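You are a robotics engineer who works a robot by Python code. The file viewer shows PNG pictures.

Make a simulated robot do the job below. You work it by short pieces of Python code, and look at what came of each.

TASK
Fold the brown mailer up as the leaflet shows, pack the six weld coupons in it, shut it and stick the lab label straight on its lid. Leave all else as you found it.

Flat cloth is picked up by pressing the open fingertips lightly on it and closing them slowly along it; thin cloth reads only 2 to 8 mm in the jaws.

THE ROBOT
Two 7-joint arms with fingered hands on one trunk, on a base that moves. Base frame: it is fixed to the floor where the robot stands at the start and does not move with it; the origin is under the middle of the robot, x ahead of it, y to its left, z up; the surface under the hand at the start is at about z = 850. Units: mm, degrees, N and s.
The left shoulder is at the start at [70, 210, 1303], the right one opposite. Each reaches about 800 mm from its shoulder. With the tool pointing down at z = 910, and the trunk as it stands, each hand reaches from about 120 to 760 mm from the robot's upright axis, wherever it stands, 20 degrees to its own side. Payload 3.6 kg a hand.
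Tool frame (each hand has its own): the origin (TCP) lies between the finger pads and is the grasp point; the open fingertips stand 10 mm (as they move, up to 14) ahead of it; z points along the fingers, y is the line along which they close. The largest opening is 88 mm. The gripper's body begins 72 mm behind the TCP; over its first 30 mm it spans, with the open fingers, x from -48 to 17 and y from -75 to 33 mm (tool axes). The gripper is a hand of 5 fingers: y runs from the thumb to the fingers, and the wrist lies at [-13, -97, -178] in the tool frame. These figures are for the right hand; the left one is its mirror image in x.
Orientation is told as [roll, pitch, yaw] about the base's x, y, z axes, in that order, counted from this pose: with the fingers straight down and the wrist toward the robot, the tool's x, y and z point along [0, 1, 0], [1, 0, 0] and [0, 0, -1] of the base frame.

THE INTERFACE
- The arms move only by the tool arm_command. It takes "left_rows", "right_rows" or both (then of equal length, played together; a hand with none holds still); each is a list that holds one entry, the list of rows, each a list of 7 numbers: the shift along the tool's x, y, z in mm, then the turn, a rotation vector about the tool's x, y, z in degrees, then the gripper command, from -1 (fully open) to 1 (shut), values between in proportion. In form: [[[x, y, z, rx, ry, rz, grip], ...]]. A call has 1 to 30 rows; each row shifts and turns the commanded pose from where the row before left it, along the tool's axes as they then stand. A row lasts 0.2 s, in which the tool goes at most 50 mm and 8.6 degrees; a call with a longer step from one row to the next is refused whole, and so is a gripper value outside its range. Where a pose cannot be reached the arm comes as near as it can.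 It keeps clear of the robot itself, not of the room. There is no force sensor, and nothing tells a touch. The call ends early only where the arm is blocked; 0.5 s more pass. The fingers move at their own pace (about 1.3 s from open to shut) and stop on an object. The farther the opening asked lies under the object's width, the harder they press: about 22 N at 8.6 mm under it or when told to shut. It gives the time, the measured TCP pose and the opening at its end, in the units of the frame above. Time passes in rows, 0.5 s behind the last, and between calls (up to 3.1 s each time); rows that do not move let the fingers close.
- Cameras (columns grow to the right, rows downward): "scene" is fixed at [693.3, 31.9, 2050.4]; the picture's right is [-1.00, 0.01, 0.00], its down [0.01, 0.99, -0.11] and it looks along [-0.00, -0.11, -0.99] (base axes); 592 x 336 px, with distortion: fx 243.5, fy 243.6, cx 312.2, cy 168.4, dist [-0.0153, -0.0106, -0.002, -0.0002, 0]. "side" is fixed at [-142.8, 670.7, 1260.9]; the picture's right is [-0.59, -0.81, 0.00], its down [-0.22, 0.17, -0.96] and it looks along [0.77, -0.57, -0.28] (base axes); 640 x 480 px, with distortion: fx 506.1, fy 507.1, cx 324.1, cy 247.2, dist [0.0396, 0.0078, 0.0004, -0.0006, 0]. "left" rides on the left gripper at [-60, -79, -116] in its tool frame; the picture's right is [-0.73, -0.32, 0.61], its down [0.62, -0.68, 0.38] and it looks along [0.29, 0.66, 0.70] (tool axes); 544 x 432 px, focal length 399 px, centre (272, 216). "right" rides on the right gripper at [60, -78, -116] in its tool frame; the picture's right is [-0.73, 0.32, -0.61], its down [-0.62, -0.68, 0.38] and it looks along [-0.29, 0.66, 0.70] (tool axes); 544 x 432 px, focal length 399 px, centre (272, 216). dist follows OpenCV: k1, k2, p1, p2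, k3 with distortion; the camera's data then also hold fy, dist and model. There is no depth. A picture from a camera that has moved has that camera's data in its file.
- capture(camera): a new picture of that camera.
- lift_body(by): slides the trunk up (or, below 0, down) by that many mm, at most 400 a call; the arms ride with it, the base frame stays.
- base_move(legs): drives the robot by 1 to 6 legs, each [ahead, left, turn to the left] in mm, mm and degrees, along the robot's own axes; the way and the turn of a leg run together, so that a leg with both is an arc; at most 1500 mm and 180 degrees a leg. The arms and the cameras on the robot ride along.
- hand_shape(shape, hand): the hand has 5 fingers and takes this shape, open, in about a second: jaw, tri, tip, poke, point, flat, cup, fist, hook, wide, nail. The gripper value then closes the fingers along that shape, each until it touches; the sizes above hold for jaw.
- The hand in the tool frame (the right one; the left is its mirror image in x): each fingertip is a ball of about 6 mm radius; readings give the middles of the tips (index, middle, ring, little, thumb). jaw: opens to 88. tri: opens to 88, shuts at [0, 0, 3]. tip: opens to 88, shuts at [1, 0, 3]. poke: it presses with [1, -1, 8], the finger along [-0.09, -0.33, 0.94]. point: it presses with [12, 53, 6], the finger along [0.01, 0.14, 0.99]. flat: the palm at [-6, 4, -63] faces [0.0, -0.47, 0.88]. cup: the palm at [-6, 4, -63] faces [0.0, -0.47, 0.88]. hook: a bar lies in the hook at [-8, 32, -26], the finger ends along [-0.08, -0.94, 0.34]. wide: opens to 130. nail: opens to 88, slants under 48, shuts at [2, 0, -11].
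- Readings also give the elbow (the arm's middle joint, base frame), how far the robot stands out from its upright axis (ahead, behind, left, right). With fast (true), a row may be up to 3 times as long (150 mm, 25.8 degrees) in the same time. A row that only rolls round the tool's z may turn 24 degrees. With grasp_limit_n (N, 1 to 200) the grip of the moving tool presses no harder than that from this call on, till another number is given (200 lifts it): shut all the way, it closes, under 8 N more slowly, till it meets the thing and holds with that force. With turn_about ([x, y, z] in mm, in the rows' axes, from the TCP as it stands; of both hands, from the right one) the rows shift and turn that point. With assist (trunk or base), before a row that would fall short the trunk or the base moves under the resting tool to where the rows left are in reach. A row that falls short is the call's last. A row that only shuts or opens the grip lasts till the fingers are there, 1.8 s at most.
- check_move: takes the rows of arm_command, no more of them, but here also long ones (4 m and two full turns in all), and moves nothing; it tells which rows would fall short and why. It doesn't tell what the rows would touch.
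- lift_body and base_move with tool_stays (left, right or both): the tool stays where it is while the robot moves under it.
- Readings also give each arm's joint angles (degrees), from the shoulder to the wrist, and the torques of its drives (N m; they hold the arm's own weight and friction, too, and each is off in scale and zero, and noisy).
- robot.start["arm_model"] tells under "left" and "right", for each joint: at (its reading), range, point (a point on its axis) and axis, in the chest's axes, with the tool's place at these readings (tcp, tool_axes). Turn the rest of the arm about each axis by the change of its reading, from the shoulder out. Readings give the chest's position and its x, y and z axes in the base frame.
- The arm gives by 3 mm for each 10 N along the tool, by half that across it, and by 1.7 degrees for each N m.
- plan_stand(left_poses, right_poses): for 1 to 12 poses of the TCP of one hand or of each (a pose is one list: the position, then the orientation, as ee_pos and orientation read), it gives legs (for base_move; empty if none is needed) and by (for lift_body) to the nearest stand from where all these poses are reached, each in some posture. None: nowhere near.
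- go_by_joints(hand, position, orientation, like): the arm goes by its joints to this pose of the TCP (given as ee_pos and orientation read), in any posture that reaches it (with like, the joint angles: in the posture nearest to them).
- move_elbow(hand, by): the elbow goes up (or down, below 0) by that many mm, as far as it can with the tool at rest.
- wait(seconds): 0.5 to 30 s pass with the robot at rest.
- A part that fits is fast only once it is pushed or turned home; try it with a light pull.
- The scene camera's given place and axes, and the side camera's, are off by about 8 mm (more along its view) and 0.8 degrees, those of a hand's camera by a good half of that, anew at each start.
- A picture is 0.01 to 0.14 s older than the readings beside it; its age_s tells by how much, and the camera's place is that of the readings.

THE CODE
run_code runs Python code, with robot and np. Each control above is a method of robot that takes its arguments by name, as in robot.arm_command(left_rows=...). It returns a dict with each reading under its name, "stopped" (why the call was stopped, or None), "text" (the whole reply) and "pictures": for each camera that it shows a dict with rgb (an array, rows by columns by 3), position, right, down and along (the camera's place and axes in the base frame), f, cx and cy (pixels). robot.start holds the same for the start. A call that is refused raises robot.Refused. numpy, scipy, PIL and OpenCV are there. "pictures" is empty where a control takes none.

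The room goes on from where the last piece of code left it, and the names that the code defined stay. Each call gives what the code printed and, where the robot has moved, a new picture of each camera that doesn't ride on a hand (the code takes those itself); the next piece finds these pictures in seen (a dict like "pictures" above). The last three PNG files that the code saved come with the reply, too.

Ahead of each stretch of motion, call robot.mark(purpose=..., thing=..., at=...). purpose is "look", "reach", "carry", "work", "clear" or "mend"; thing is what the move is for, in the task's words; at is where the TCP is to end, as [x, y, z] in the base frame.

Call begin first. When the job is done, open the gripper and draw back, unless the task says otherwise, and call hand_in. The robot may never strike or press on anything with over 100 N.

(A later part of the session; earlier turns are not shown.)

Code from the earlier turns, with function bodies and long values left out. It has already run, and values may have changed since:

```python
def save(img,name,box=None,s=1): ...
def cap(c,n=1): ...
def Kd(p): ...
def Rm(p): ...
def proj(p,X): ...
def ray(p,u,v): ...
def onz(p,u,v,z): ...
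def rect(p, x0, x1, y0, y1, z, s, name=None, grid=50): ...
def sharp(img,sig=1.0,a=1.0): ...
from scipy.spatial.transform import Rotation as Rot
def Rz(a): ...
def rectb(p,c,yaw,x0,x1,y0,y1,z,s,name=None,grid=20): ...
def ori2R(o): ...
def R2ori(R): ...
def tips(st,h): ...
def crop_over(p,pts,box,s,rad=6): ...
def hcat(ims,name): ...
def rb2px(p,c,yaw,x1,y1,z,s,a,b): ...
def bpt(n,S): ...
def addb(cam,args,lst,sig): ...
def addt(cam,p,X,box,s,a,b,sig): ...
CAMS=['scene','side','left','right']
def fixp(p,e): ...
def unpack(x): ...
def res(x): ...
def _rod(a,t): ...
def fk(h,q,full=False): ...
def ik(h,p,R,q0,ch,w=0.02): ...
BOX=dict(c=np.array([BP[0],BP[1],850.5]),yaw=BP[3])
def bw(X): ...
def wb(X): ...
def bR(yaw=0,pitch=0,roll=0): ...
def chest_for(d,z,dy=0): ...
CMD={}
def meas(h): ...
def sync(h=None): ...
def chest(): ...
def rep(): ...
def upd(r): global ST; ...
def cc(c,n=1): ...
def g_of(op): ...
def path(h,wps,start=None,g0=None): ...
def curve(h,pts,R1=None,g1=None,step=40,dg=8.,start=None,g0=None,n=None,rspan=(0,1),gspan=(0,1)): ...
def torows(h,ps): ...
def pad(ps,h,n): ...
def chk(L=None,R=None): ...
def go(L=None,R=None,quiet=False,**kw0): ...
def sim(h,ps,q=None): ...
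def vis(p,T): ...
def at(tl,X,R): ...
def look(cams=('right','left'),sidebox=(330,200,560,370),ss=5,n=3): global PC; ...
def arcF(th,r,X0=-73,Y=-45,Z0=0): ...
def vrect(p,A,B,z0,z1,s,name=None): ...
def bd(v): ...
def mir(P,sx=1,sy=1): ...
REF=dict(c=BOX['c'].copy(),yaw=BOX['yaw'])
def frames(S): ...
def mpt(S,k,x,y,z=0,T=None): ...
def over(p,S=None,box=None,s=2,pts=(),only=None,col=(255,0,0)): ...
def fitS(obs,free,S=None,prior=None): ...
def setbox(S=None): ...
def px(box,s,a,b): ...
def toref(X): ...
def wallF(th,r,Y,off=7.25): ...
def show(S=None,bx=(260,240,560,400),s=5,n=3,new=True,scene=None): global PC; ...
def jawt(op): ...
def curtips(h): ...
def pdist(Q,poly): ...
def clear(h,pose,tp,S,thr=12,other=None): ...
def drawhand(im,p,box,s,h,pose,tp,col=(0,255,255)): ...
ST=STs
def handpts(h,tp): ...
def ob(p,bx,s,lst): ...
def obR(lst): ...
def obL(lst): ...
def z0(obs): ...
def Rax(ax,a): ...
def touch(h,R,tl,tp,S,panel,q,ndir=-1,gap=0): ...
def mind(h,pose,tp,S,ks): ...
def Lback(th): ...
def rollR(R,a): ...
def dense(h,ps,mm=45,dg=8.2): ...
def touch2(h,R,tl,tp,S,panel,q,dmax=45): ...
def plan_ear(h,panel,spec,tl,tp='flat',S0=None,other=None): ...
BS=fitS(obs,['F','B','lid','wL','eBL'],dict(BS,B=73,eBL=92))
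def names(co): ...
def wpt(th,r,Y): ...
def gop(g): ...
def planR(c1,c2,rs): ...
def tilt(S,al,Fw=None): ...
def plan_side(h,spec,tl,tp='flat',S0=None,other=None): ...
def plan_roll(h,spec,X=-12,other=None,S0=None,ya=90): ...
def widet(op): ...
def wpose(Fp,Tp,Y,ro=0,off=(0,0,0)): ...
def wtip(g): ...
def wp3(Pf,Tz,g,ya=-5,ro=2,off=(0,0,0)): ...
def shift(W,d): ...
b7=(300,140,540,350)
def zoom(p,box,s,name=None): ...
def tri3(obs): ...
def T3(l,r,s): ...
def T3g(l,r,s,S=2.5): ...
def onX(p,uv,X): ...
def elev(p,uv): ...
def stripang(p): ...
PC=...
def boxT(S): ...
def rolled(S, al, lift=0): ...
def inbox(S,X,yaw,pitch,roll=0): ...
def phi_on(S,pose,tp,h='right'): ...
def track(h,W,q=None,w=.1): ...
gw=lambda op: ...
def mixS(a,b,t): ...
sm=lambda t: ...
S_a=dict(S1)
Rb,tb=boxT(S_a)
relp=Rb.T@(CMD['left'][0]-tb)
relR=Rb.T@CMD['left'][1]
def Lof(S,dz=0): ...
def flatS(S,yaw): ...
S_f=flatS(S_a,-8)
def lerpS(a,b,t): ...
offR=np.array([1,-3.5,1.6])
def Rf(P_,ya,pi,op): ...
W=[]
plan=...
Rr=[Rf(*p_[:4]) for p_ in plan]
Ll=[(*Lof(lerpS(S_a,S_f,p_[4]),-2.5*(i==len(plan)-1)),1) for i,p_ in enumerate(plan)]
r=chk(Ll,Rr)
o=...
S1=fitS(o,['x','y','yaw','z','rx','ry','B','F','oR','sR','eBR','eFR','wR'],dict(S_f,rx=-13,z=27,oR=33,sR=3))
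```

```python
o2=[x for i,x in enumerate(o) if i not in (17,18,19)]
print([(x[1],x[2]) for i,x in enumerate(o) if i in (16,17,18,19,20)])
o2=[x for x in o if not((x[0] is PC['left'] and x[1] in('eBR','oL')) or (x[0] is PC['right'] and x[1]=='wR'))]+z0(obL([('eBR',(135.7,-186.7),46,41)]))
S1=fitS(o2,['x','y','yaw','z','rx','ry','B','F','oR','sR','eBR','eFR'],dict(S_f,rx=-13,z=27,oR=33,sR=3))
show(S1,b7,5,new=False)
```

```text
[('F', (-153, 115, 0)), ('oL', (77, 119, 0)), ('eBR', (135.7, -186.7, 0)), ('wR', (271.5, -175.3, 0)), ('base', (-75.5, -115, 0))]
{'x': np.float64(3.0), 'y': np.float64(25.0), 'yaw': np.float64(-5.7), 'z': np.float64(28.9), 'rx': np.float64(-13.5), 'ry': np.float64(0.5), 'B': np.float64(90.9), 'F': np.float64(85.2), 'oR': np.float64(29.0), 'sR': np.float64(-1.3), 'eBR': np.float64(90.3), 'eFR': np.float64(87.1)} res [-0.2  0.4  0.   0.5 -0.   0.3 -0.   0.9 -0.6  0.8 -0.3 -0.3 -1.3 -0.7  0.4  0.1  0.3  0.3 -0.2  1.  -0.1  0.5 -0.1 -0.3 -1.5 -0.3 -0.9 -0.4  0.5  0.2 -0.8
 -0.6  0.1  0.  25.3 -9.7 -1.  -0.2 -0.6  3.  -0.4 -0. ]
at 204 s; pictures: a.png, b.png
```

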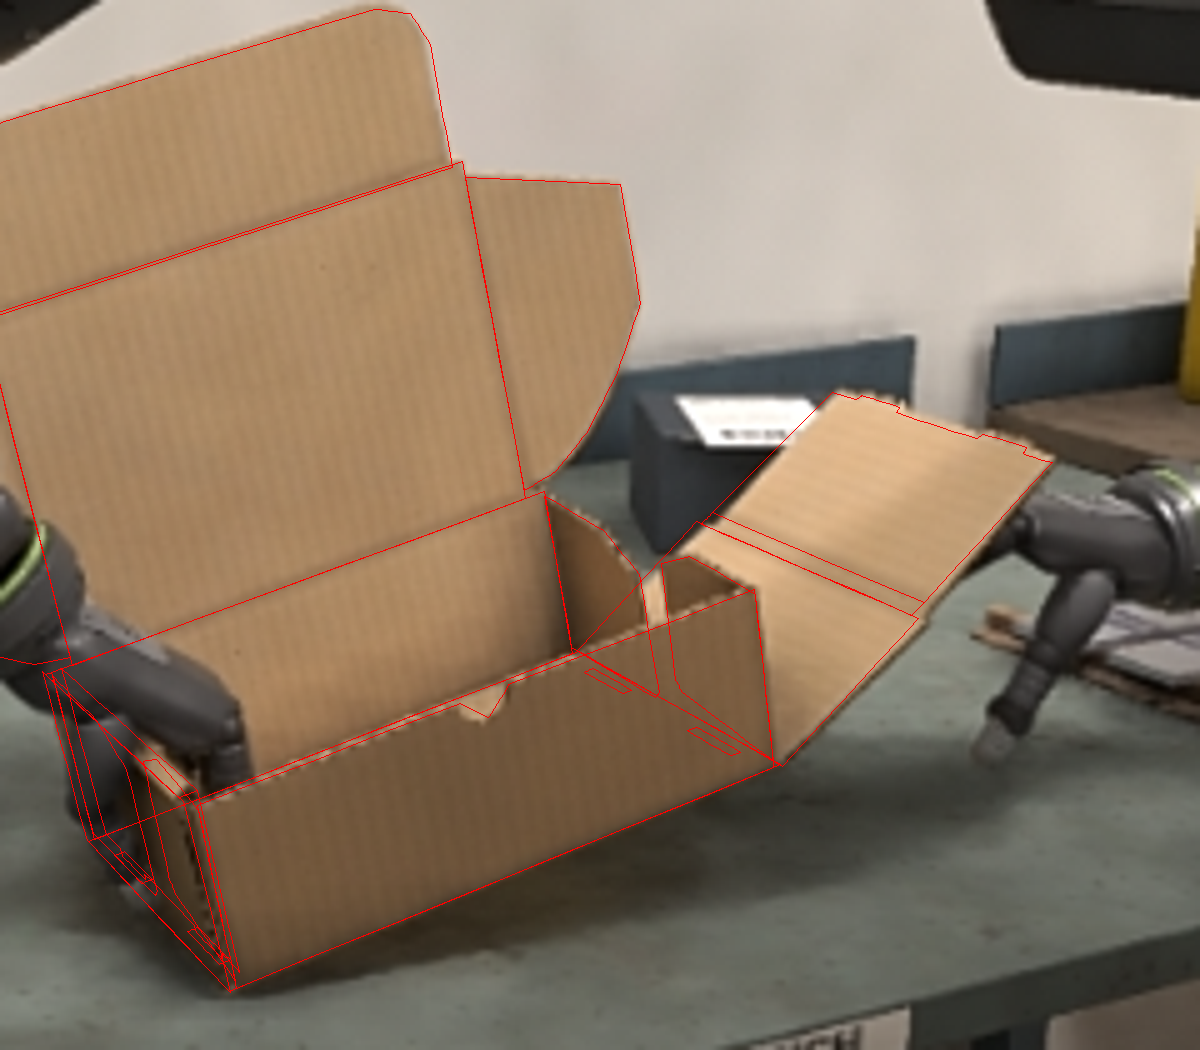

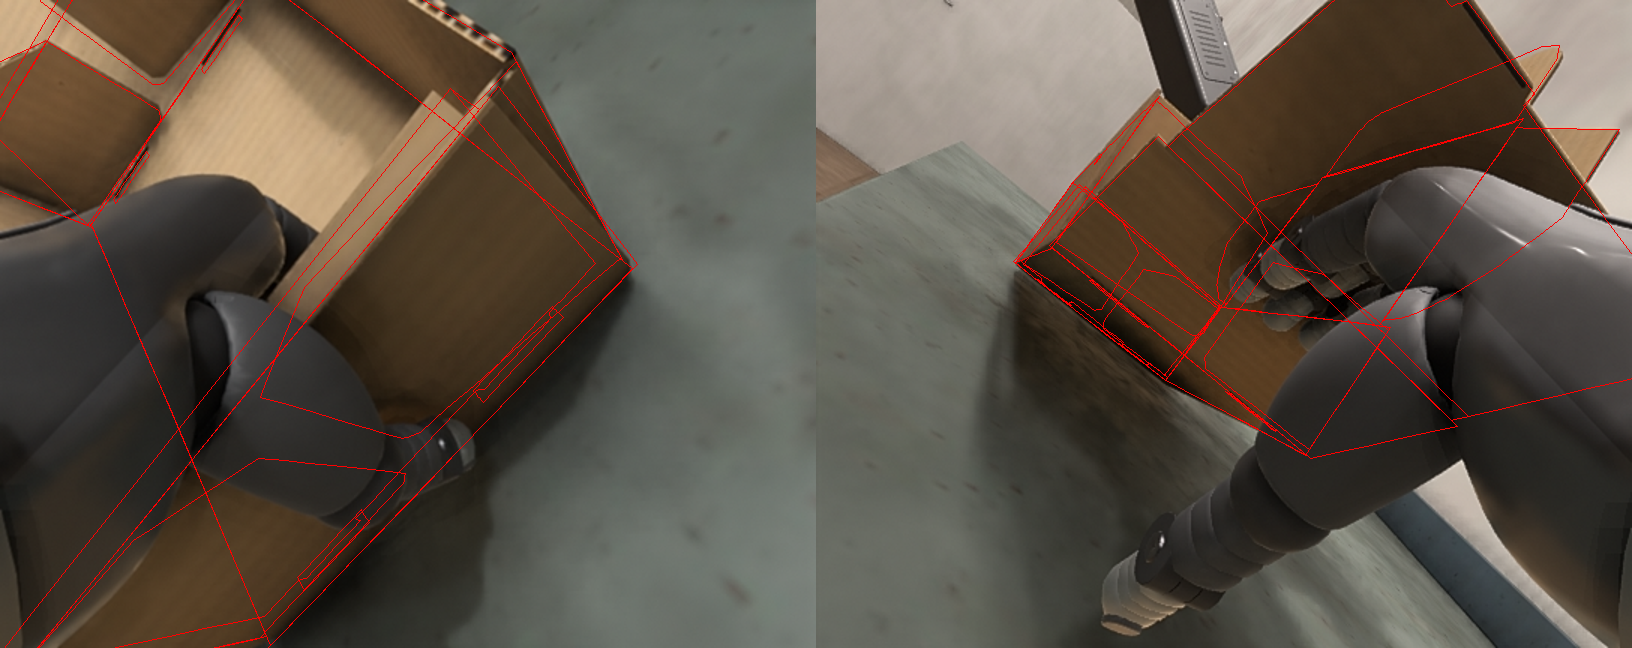

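```python
S_a=dict(S1); Rb,tb=boxT(S_a); relp=Rb.T@(CMD['left'][0]-tb); relR=Rb.T@CMD['left'][1]; print(relp,R2ori(relR))
e0=tb+Rb@np.array([0,119,0]); print('edge z',e0[2])
S_f=dict(S_a); S_f.update(rx=0,ry=0,z=0); d=Rz(-REF['yaw'])@(e0-(boxT(S_f)[1]+boxT(S_f)[0]@np.array([0,119,0]))); S_f['x']+=d[0]; S_f['y']+=d[1]
BS.update(S_f); setbox(); ax=bd((1,0,0)); pL,RL=CMD['left']
Ll=[]
for a in np.linspace(0,16,6)[1:]:
    Q=Rot.from_rotvec(np.radians(a)*ax).as_matrix(); Ll.append((e0+Q@(pL-e0)+[0,0,-a/16*1.0],Q@RL,1))
print(wb(Ll[-1][0]),R2ori(Rz(-BOX['yaw'])@Ll[-1][1]),'Rtip',wb(tips(ST,'right')[1]))
w=Rf((-5,-181,98),89,-45,84); Rr=path('right',[(*w,-5)])
print(phi_on(S_f,(w[0]+bd(offR),w[1]),jawt(84)),clear('left',Ll[-1][:2],jawt(10),S_f,3))
r=chk(Ll,Rr)
if 'every row' in r['text']:
    robot.mark(purpose='work',thing='brown mailer: base flat, right side wall up',at=Ll[-1][0].round().tolist())
    go(Ll,Rr,grasp_limit_n=200)
    BS['oR']=61; BS['sR']=0
    show(BS,b7,5,scene=(290,90,420,240))
```

```text
[-15.7 118.   15.4] [  0.2  11.2 -98.7]
edge z 851.7080956232973
[-15.6 117.2  15.7] [ -0.7  13.6 -98.8] Rtip [ -15.9 -179.2   96.7]
(np.float64(62.0), np.str_('middle1'), array([  -5., -252.,   -8.])) base:middle2 2,index2 2 | eFL:index2 -4,middle2 -3 | oL:thumb0 -3,index2 3 | sL:thumb0 -3,palm 1 | iL:index2 -4,middle2 -2,ring2 1
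5 rows: every row is in reach
left fingertips at the last pose, as now bent (base frame): [[555.0, 118.0, 861.0], [568.0, 113.0, 862.0], [582.0, 108.0, 865.0], [592.0, 100.0, 874.0], [567.0, 130.0, 867.0]]
right fingertips at the last pose, as now bent (base frame): [[477.0, -161.0, 949.0], [492.0, -166.0, 949.0], [505.0, -170.0, 951.0], [514.0, -186.0, 961.0], [463.0, -228.0, 882.0]]
left box [-15.2 117.   18.2] ori [ -0.4  12.3 -98.7] open 8.9 err [ 0.3 -0.2  2.5] [-1.3 -0.1 -0. ] q [  59.   39. -100.   82.   95.  -47.  -70.]
right box [ -15.  -215.9   65.7] ori [  0.5 -45.5  88.8] open 81.0 err [ 0.6 -2.5  1.1] [0.5 0.3 0.1] q [   9.   37.  -28.   69.  130.  -74. -113.]
t 206.1 stopped None
at 206 s; pictures: scene, side, a.png, b.png, c.png
```

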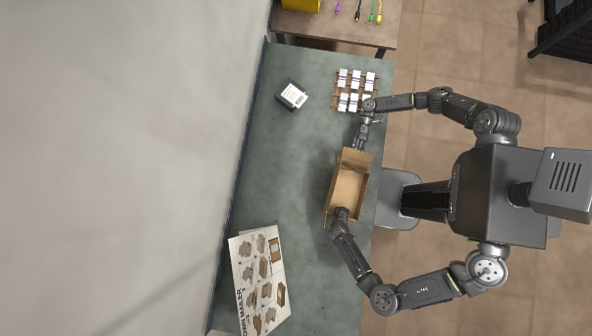

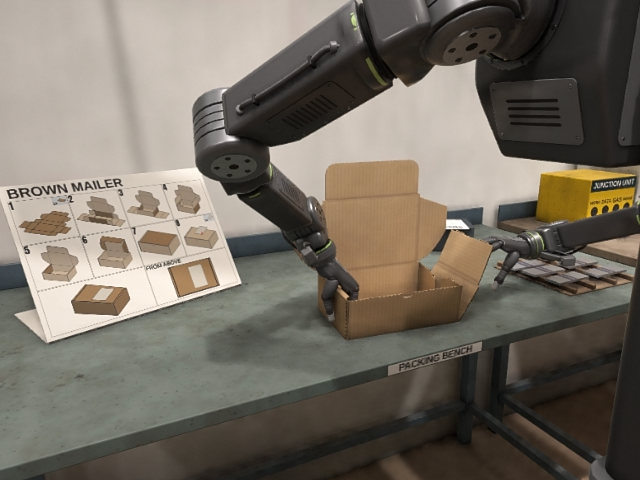

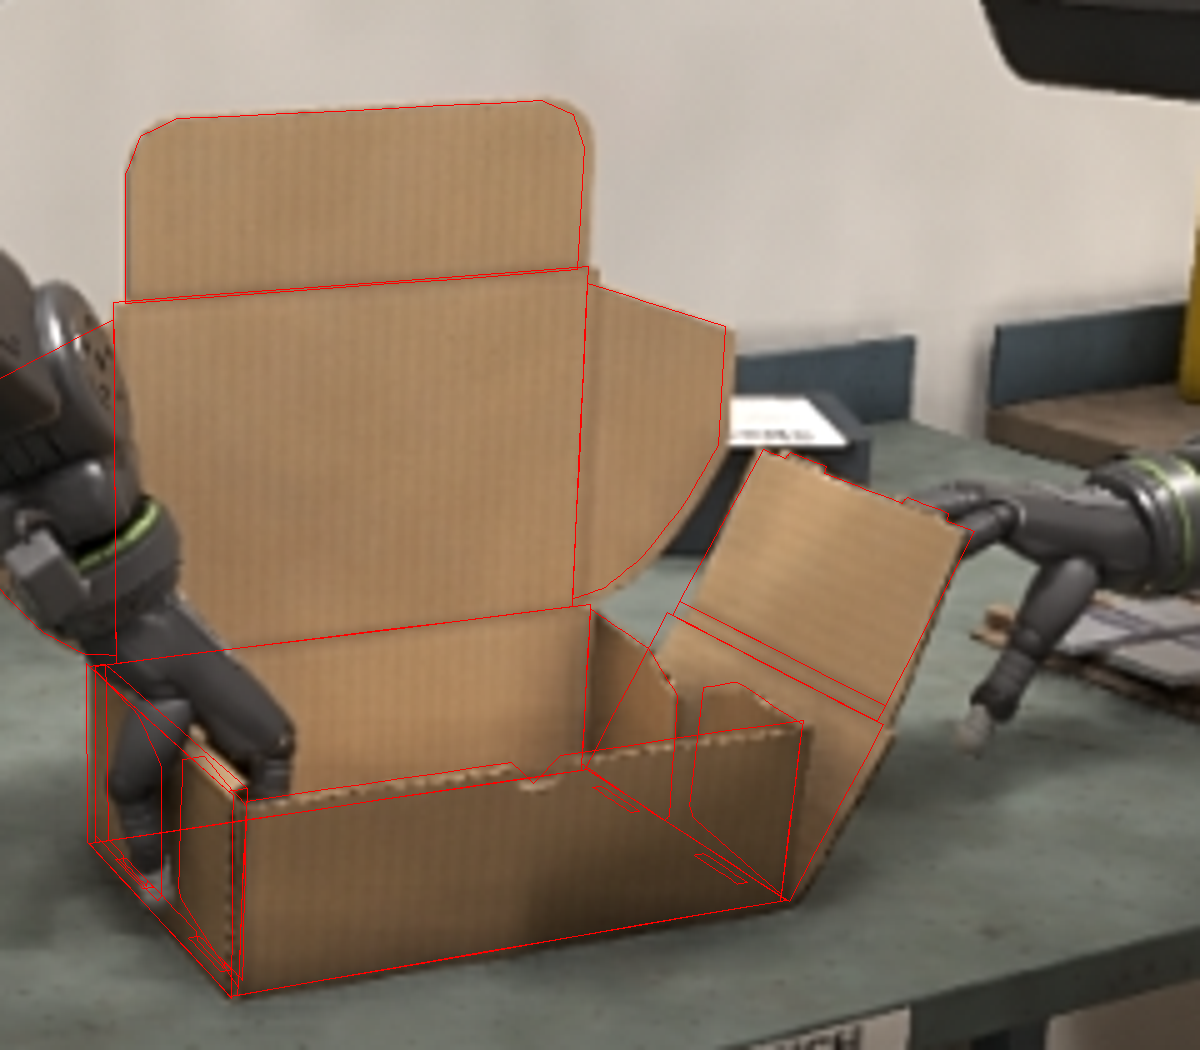

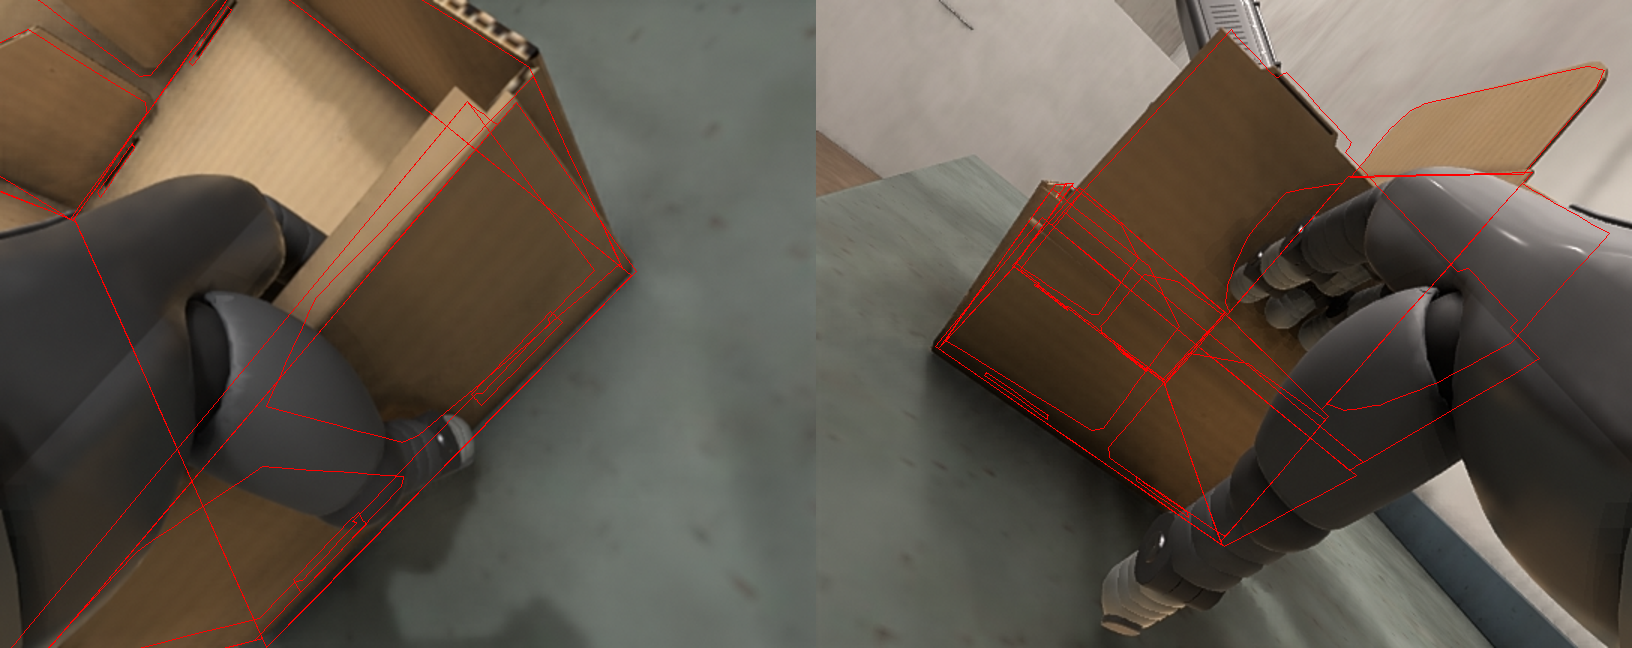

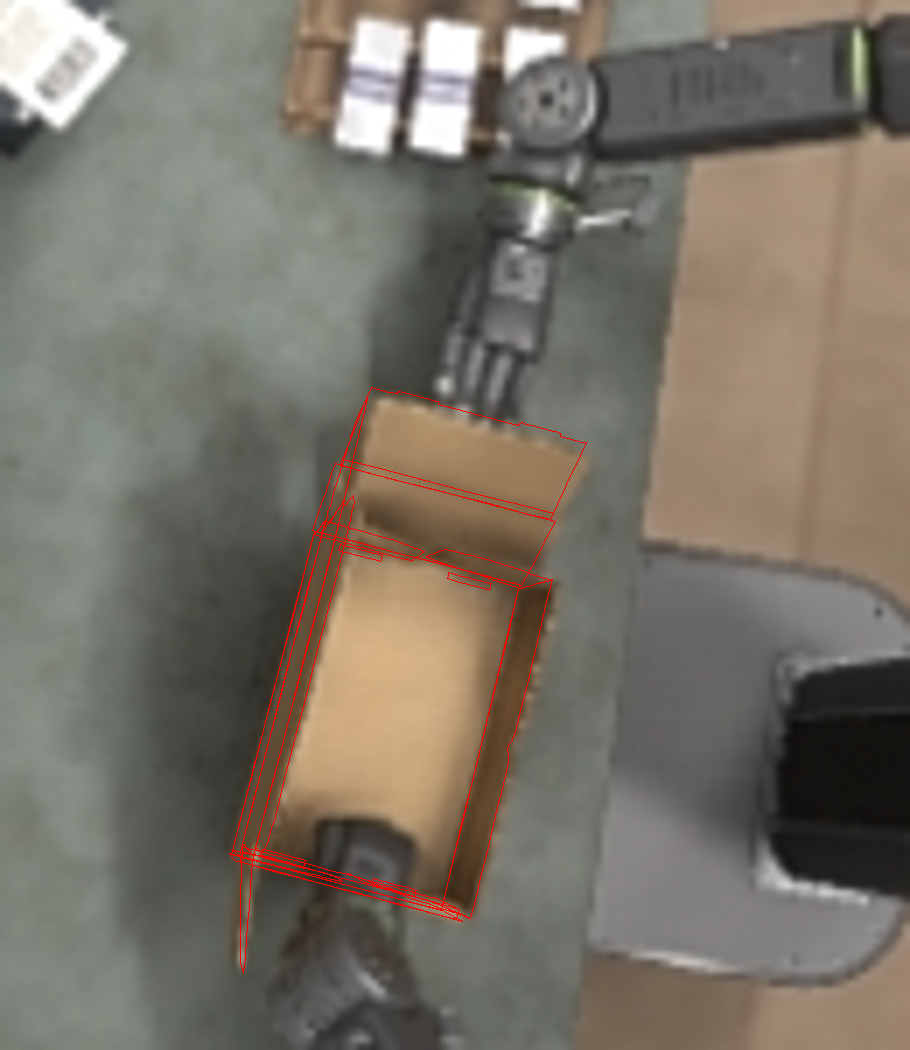

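```python
o=z0(ob(PC['side'],b7,5,[('base',(-75.5,119),231,996),('F',(-153,115),247,805),('F',(-153,-115),812,728),('base',(-75.5,-115),785,903),('iR',(-70.6,-278.5),973,533),('iR',(70.6,-278.5),765,451),('oR',(-77,-196),892,737),('wR',(271.5,-175.3),735,332),('wR',(219,-175.3),727,452),('lid',(302,-106),598,270),('B',(153,-115),597,610),('eBR',(135.7,-186.7),682,700),('eFR',(-135.7,-186.7),703,687),('oL',(77,119),90,845)])+ob(PC['scene'],(290,90),7,[('iR',(70.6,-278.5),372,396),('iR',(-70.6,-278.5),590,452)])+obL([('base',(-75.5,119),631,269),('F',(-153,115),534,55),('eBR',(135.7,-186.7),27,33)])+obR([('lid',(302,-106),1534,172),('oR',(-77,-118),931,348),('iR',(-70.6,-278.5),1222,29),('F',(-153,-115),1045,181)]))
S1=fitS(o,['x','y','yaw','B','F','oR','sR','eBR','eFR','wR','lid'],dict(BS,oR=58,sR=8))
BS.update(S1); setbox()
for q in [(160,-122),(172,-140),(193,-159),(219,-175.3)]: print(q,wb(mpt(BS,'wR',*q,1.25)).round(1))
print(wb(tips(ST,'right')[1]))
```

```text
{'x': np.float64(1.5), 'y': np.float64(20.0), 'yaw': np.float64(-5.9), 'B': np.float64(89.9), 'F': np.float64(84.0), 'oR': np.float64(52.2), 'sR': np.float64(19.1), 'eBR': np.float64(95.1), 'eFR': np.float64(89.8), 'wR': np.float64(3.5), 'lid': np.float64(0.3)} res [-0.   0.1  1.  -0.4 -0.3 -1.  -0.  -0.1 -0.2  0.3 -0.6  0.2  3.4  0.3  0.3 -0.7  0.3 -1.  -1.  -0.7 -0.5 -1.2 -2.7 -1.2  0.  -0.   0.5 -1.1  0.1 -0.7 -0.3
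 -0.6  0.4  3.6 -0.3 -0.6  0.3 -0.7  0.2 -0.4  0.4 -2.2  0.6 -0.3  2.  -1. ]
(160, -122) [  73.4 -121.9   85.7]
(172, -140) [  72.3 -139.9   97.7]
(193, -159) [  71.  -158.8  118.7]
(219, -175.3) [  70.  -175.1  144.7]
[  -3.9 -176.9   98.9]
at 206 s; pictures: none, as the robot has not moved
```

```python
BS.update(wR=1,lid=0,B=90.3,eBR=92)
offR=wb(meas('right')[0])-wb(CMD['right'][0]); print(offR)
Rr=path('right',[(*Rf((-4,-163,110),89,-45,86),-2),(*Rf((-4,-150,120),89,-44,88),-3)])
r=chk(None,Rr)
if 'every row' in r['text']:
    robot.mark(purpose='work',thing='brown mailer: raise the right side wall',at=Rr[-1][0].round().tolist())
    go(None,Rr)
    BS.update(oR=70,sR=10,iR=5)
    show(BS,b7,5,scene=(290,90,420,240))
```

```text
[ 0.6 -2.5  1.1]
5 rows: every row is in reach
right fingertips at the last pose, as now bent (base frame): [[484.0, -135.0, 970.0], [499.0, -138.0, 971.0], [512.0, -144.0, 972.0], [521.0, -160.0, 982.0], [469.0, -203.0, 904.0]]
left box [-15.3 118.3  18.1] ori [ -0.4  12.3 -98.5] open 9.6 err [ 0.1 -0.5  2.4] [-1.3 -0.1 -0.1] q [  59.   39. -100.   82.   95.  -47.  -70.]
right box [ -13.8 -189.2   89.1] ori [  0.2 -44.2  88.9] open 87.1 err [ 0.5 -3.8  2.8] [0.2 0.1 0. ] q [   8.   38.  -28.   79.  128.  -67. -106.]
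t 207.6 stopped None
at 208 s; pictures: scene, side, a.png, b.png, c.png
```

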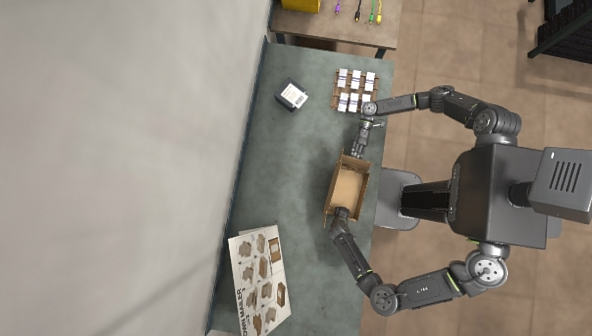

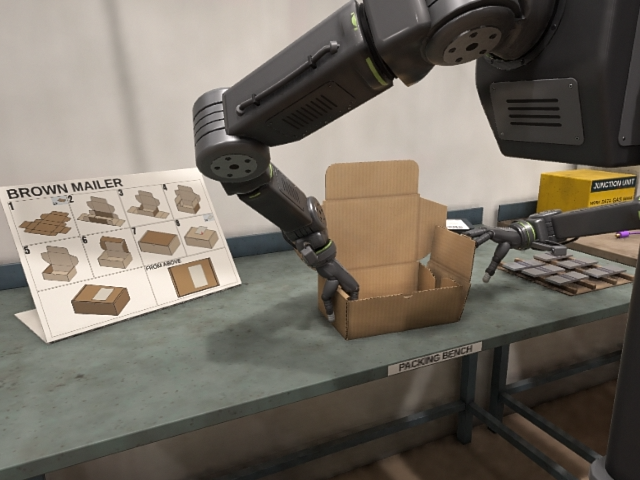

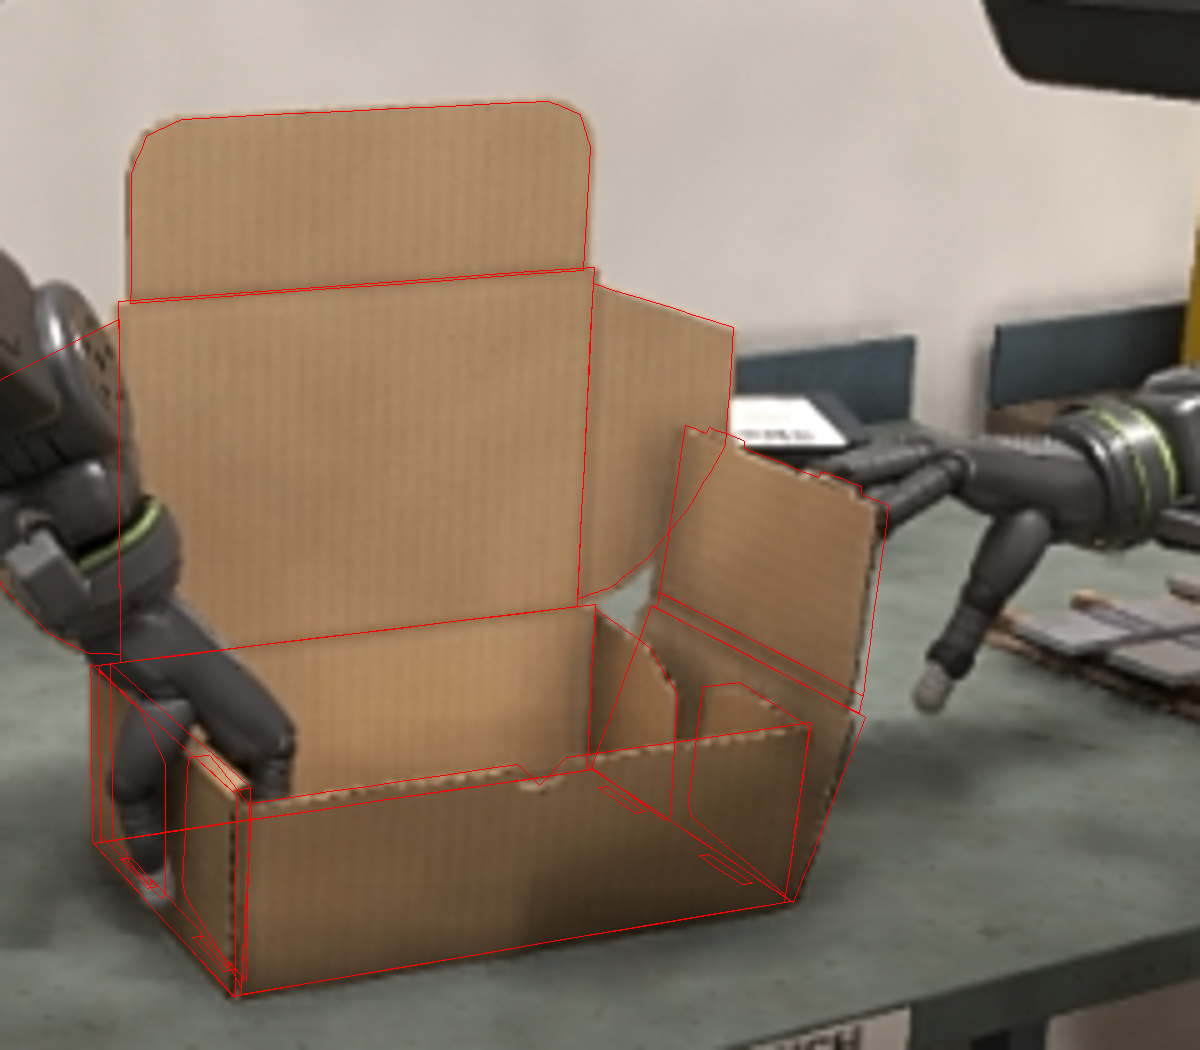

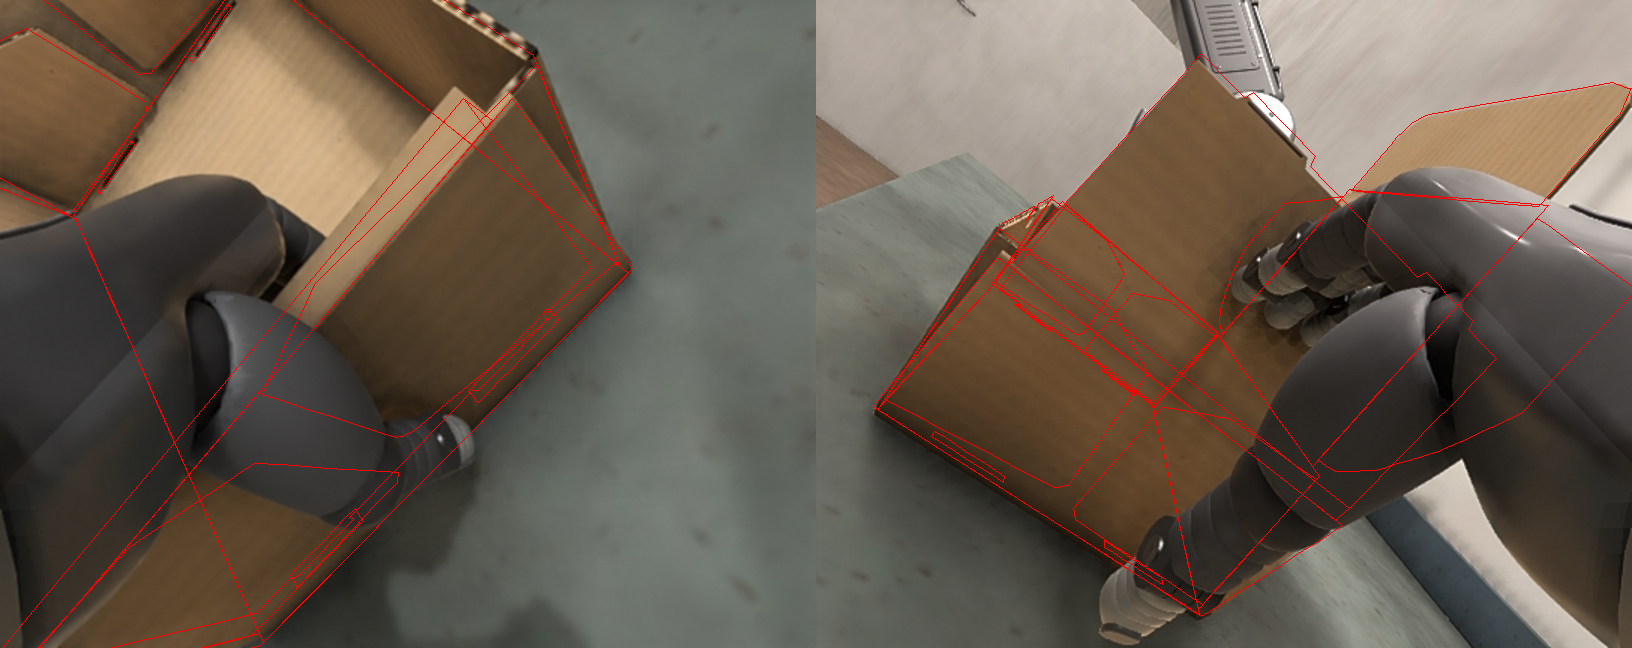

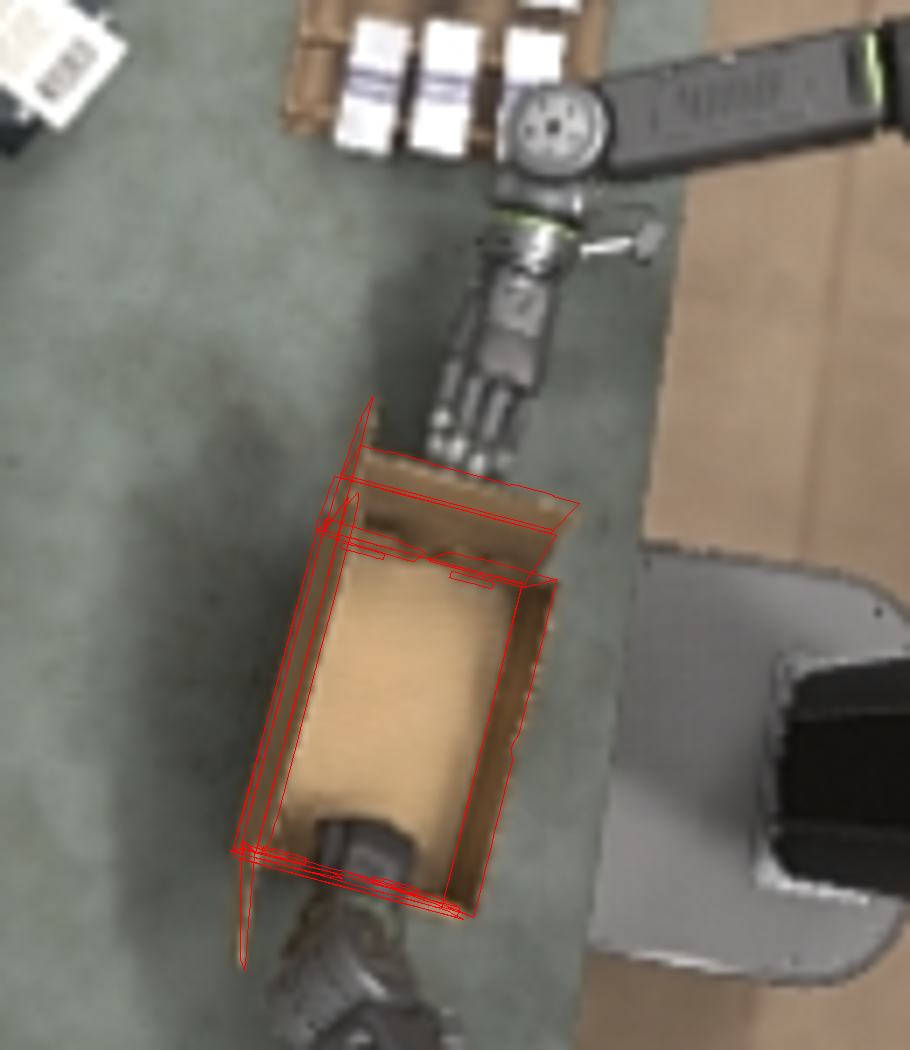

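```python
PC={c:cc(c,6) for c in CAMS}
S3=dict(BS,eBR=90,eFR=90)
hcat([zoom(PC['left'],(0,0,180,160),4.5),over(PC['left'],S3,box=(0,0,180,160),s=4.5,only=['eBR','eFR','base'])],'a.png')
hcat([zoom(PC['side'],(405,250,475,320),11),over(PC['side'],S3,box=(405,250,475,320),s=11,only=['eBR','eFR','F','B'])],'b.png')
```

```text
at 208 s; pictures: a.png, b.png
```

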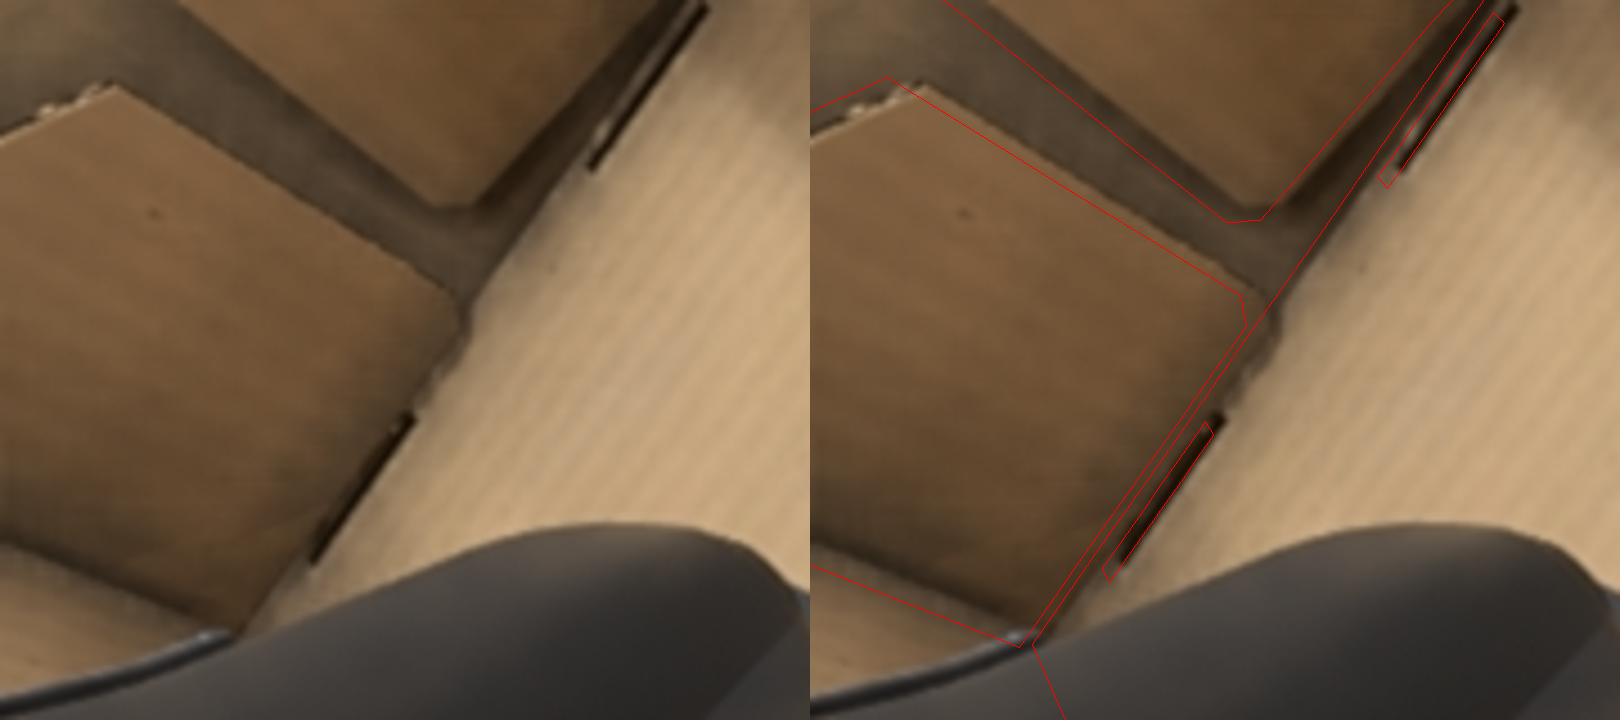

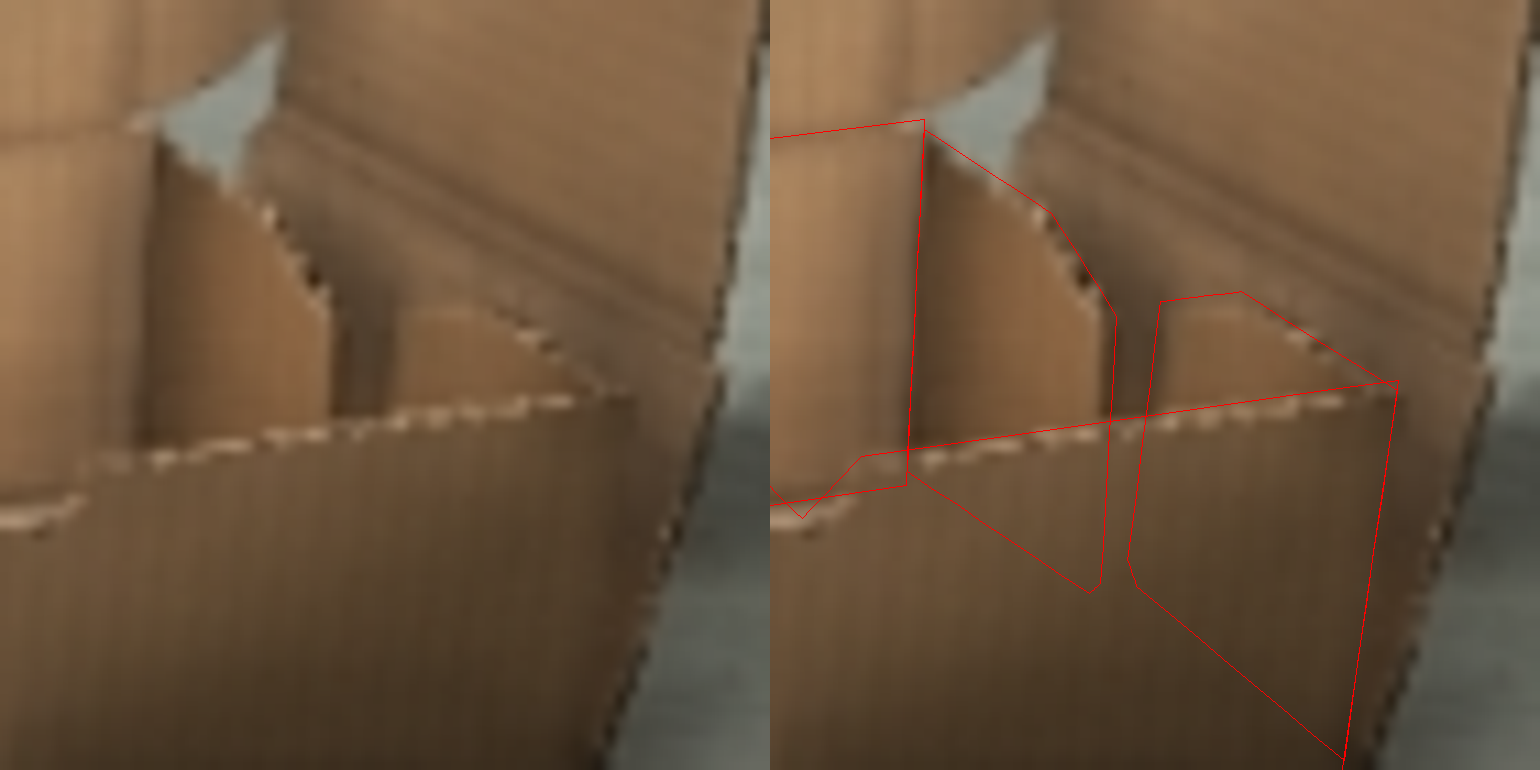

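```python
BS.update(eBR=92.5,eFR=89)
offR=np.array([.5,-3.3,2.])
spec=[(83,13,50,('p',-44,88),2),(89,15,53,('p',-44,88),1),(90,30,55,('p',-45,86),2),(90,48,56,('p',-44,85),2),(90,68,56,('t',127,61),2),(90,90,55,('t',124.5,55),2),(90,106,52,('t',124.5,52),2),(90,122,50,('t',124.5,48),2),(90,138,49,('t',125,44),2),(90,155,48,('t',125.5,38),2)]
Wr=plan_roll('right',spec,X=-13,other=(meas('left'),jawt(10)))
Wr=[(p+bd(-offR+[0,1.3,0]),R,gw(gop(g)),n) for p,R,g,n in Wr]
Rr=path('right',Wr); r=chk(None,Rr)
print([wb(w[0]).round() for w in Wr])
```

```text
83 13 Pf [130. 136.] Pt [193.  75.] pitch -44 op 76 [  10.   38.  -31.   83.  127.  -63. -102.] 0.0 iR:middle2 -1,index2 0,ring2 2
89 15 Pf [113. 139.] Pt [176.  78.] pitch -44 op 76 [  11.   37.  -32.   84.  126.  -61. -101.] 0.0 iR:middle2 -1,index2 0,ring2 2
90 30 Pf [ 95. 137.] Pt [156.  76.] pitch -45 op 74 [  11.   35.  -33.   84.  125.  -60. -101.] 0.0 iR:middle2 -1,index2 0,ring2 2
90 48 Pf [ 78. 129.] Pt [140.  69.] pitch -44 op 73 [  12.   33.  -34.   83.  122.  -59. -100.] 0.0 iR:middle2 -1,index2 -0,ring2 2
90 68 Pf [ 65. 113.] Pt [127.  61.] pitch -40 op 69 [ 13.  32. -37.  84. 117. -55. -96.] 0.0 eFR:thumb2 4 | oR:thumb2 2 | iR:middle2 -1,index2 -0,ring2 2
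90 90 Pf [58. 91.] Pt [124.  55.] pitch -29 op 64 [ 18.  34. -44.  88. 104. -49. -83.] 0.0 eFR:thumb2 1 | oR:thumb2 -0 | iR:middle2 -1,index2 -1,ring2 2
90 106 Pf [60. 76.] Pt [124.  52.] pitch -21 op 56 [ 21.  36. -49.  91.  94. -47. -72.] 0.0 eFR:thumb2 1 | oR:thumb2 -0 | iR:middle2 -1,index2 -1,ring2 1
90 122 Pf [66. 62.] Pt [124.  48.] pitch -14 op 48 [ 25.  36. -54.  92.  85. -48. -62.] 0.0 eFR:thumb2 1 | oR:thumb2 -1 | iR:index2 -1,middle2 -1,ring2 1
90 138 Pf [73. 50.] Pt [125.  44.] pitch -7 op 40 [ 28.  36. -58.  93.  77. -49. -53.] 0.0 eFR:thumb2 2 | oR:thumb2 0 | iR:index2 -1,middle2 -1,ring2 1
90 155 Pf [84. 40.] Pt [126.  38.] pitch -3 op 29 [ 30.  36. -61.  92.  74. -50. -50.] 0.0 eFR:thumb2 2 | oR:thumb2 1 | iR:index2 -1,middle2 -1,ring2 0
19 rows: every row is in reach
right fingertips at the last pose, as now bent (base frame): [[512.0, -42.0, 892.0], [527.0, -45.0, 891.0], [540.0, -48.0, 895.0], [551.0, -55.0, 910.0], [490.0, -138.0, 888.0]]
[array([ -13., -158.,  105.]), array([ -13., -141.,  108.]), array([ -14., -122.,  106.]), array([ -13., -106.,   98.]), array([-13., -93.,  86.]), array([-13., -88.,  73.]), array([-14., -89.,  64.]), array([-14., -91.,  55.]), array([-13., -95.,  47.]), array([ -14., -100.,   39.])]
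at 208 s; pictures: scene, side
```

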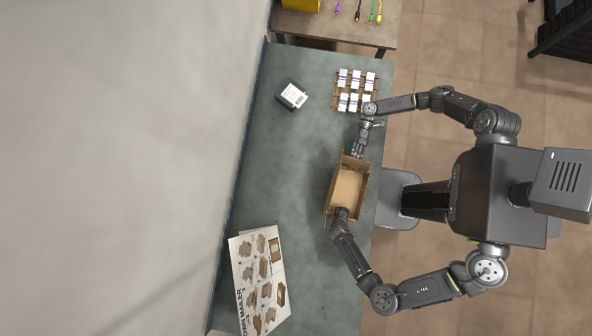

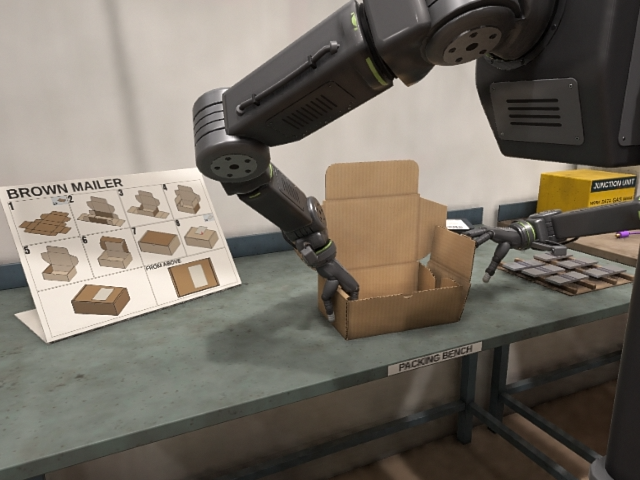

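```python
robot.mark(purpose='work',thing='brown mailer: roll the right inner panel over',at=Rr[10][0].round().tolist())
go(None,Rr[:11])
BS.update(oR=90,sR=55,iR=35)
show(BS,b7,5)
zoom(PC['left'],(0,0,180,160),6,'c.png')
```

```text
left box [-15.  119.1  18.2] ori [ -0.4  12.3 -98.4] open 9.5 err [0.4 0.3 2.5] [-1.3 -0.1 -0. ] q [  59.   40. -100.   82.   95.  -47.  -70.]
right box [-12.  -92.   77.4] ori [  0.3 -28.7  90. ] open 61.3 err [ 1.5 -4.4  4.4] [-0.   0.3  0.1] q [ 19.  36. -46.  89. 106. -48. -83.]
t 210.3 stopped None
at 210 s; pictures: scene, side, a.png, b.png, c.png
```

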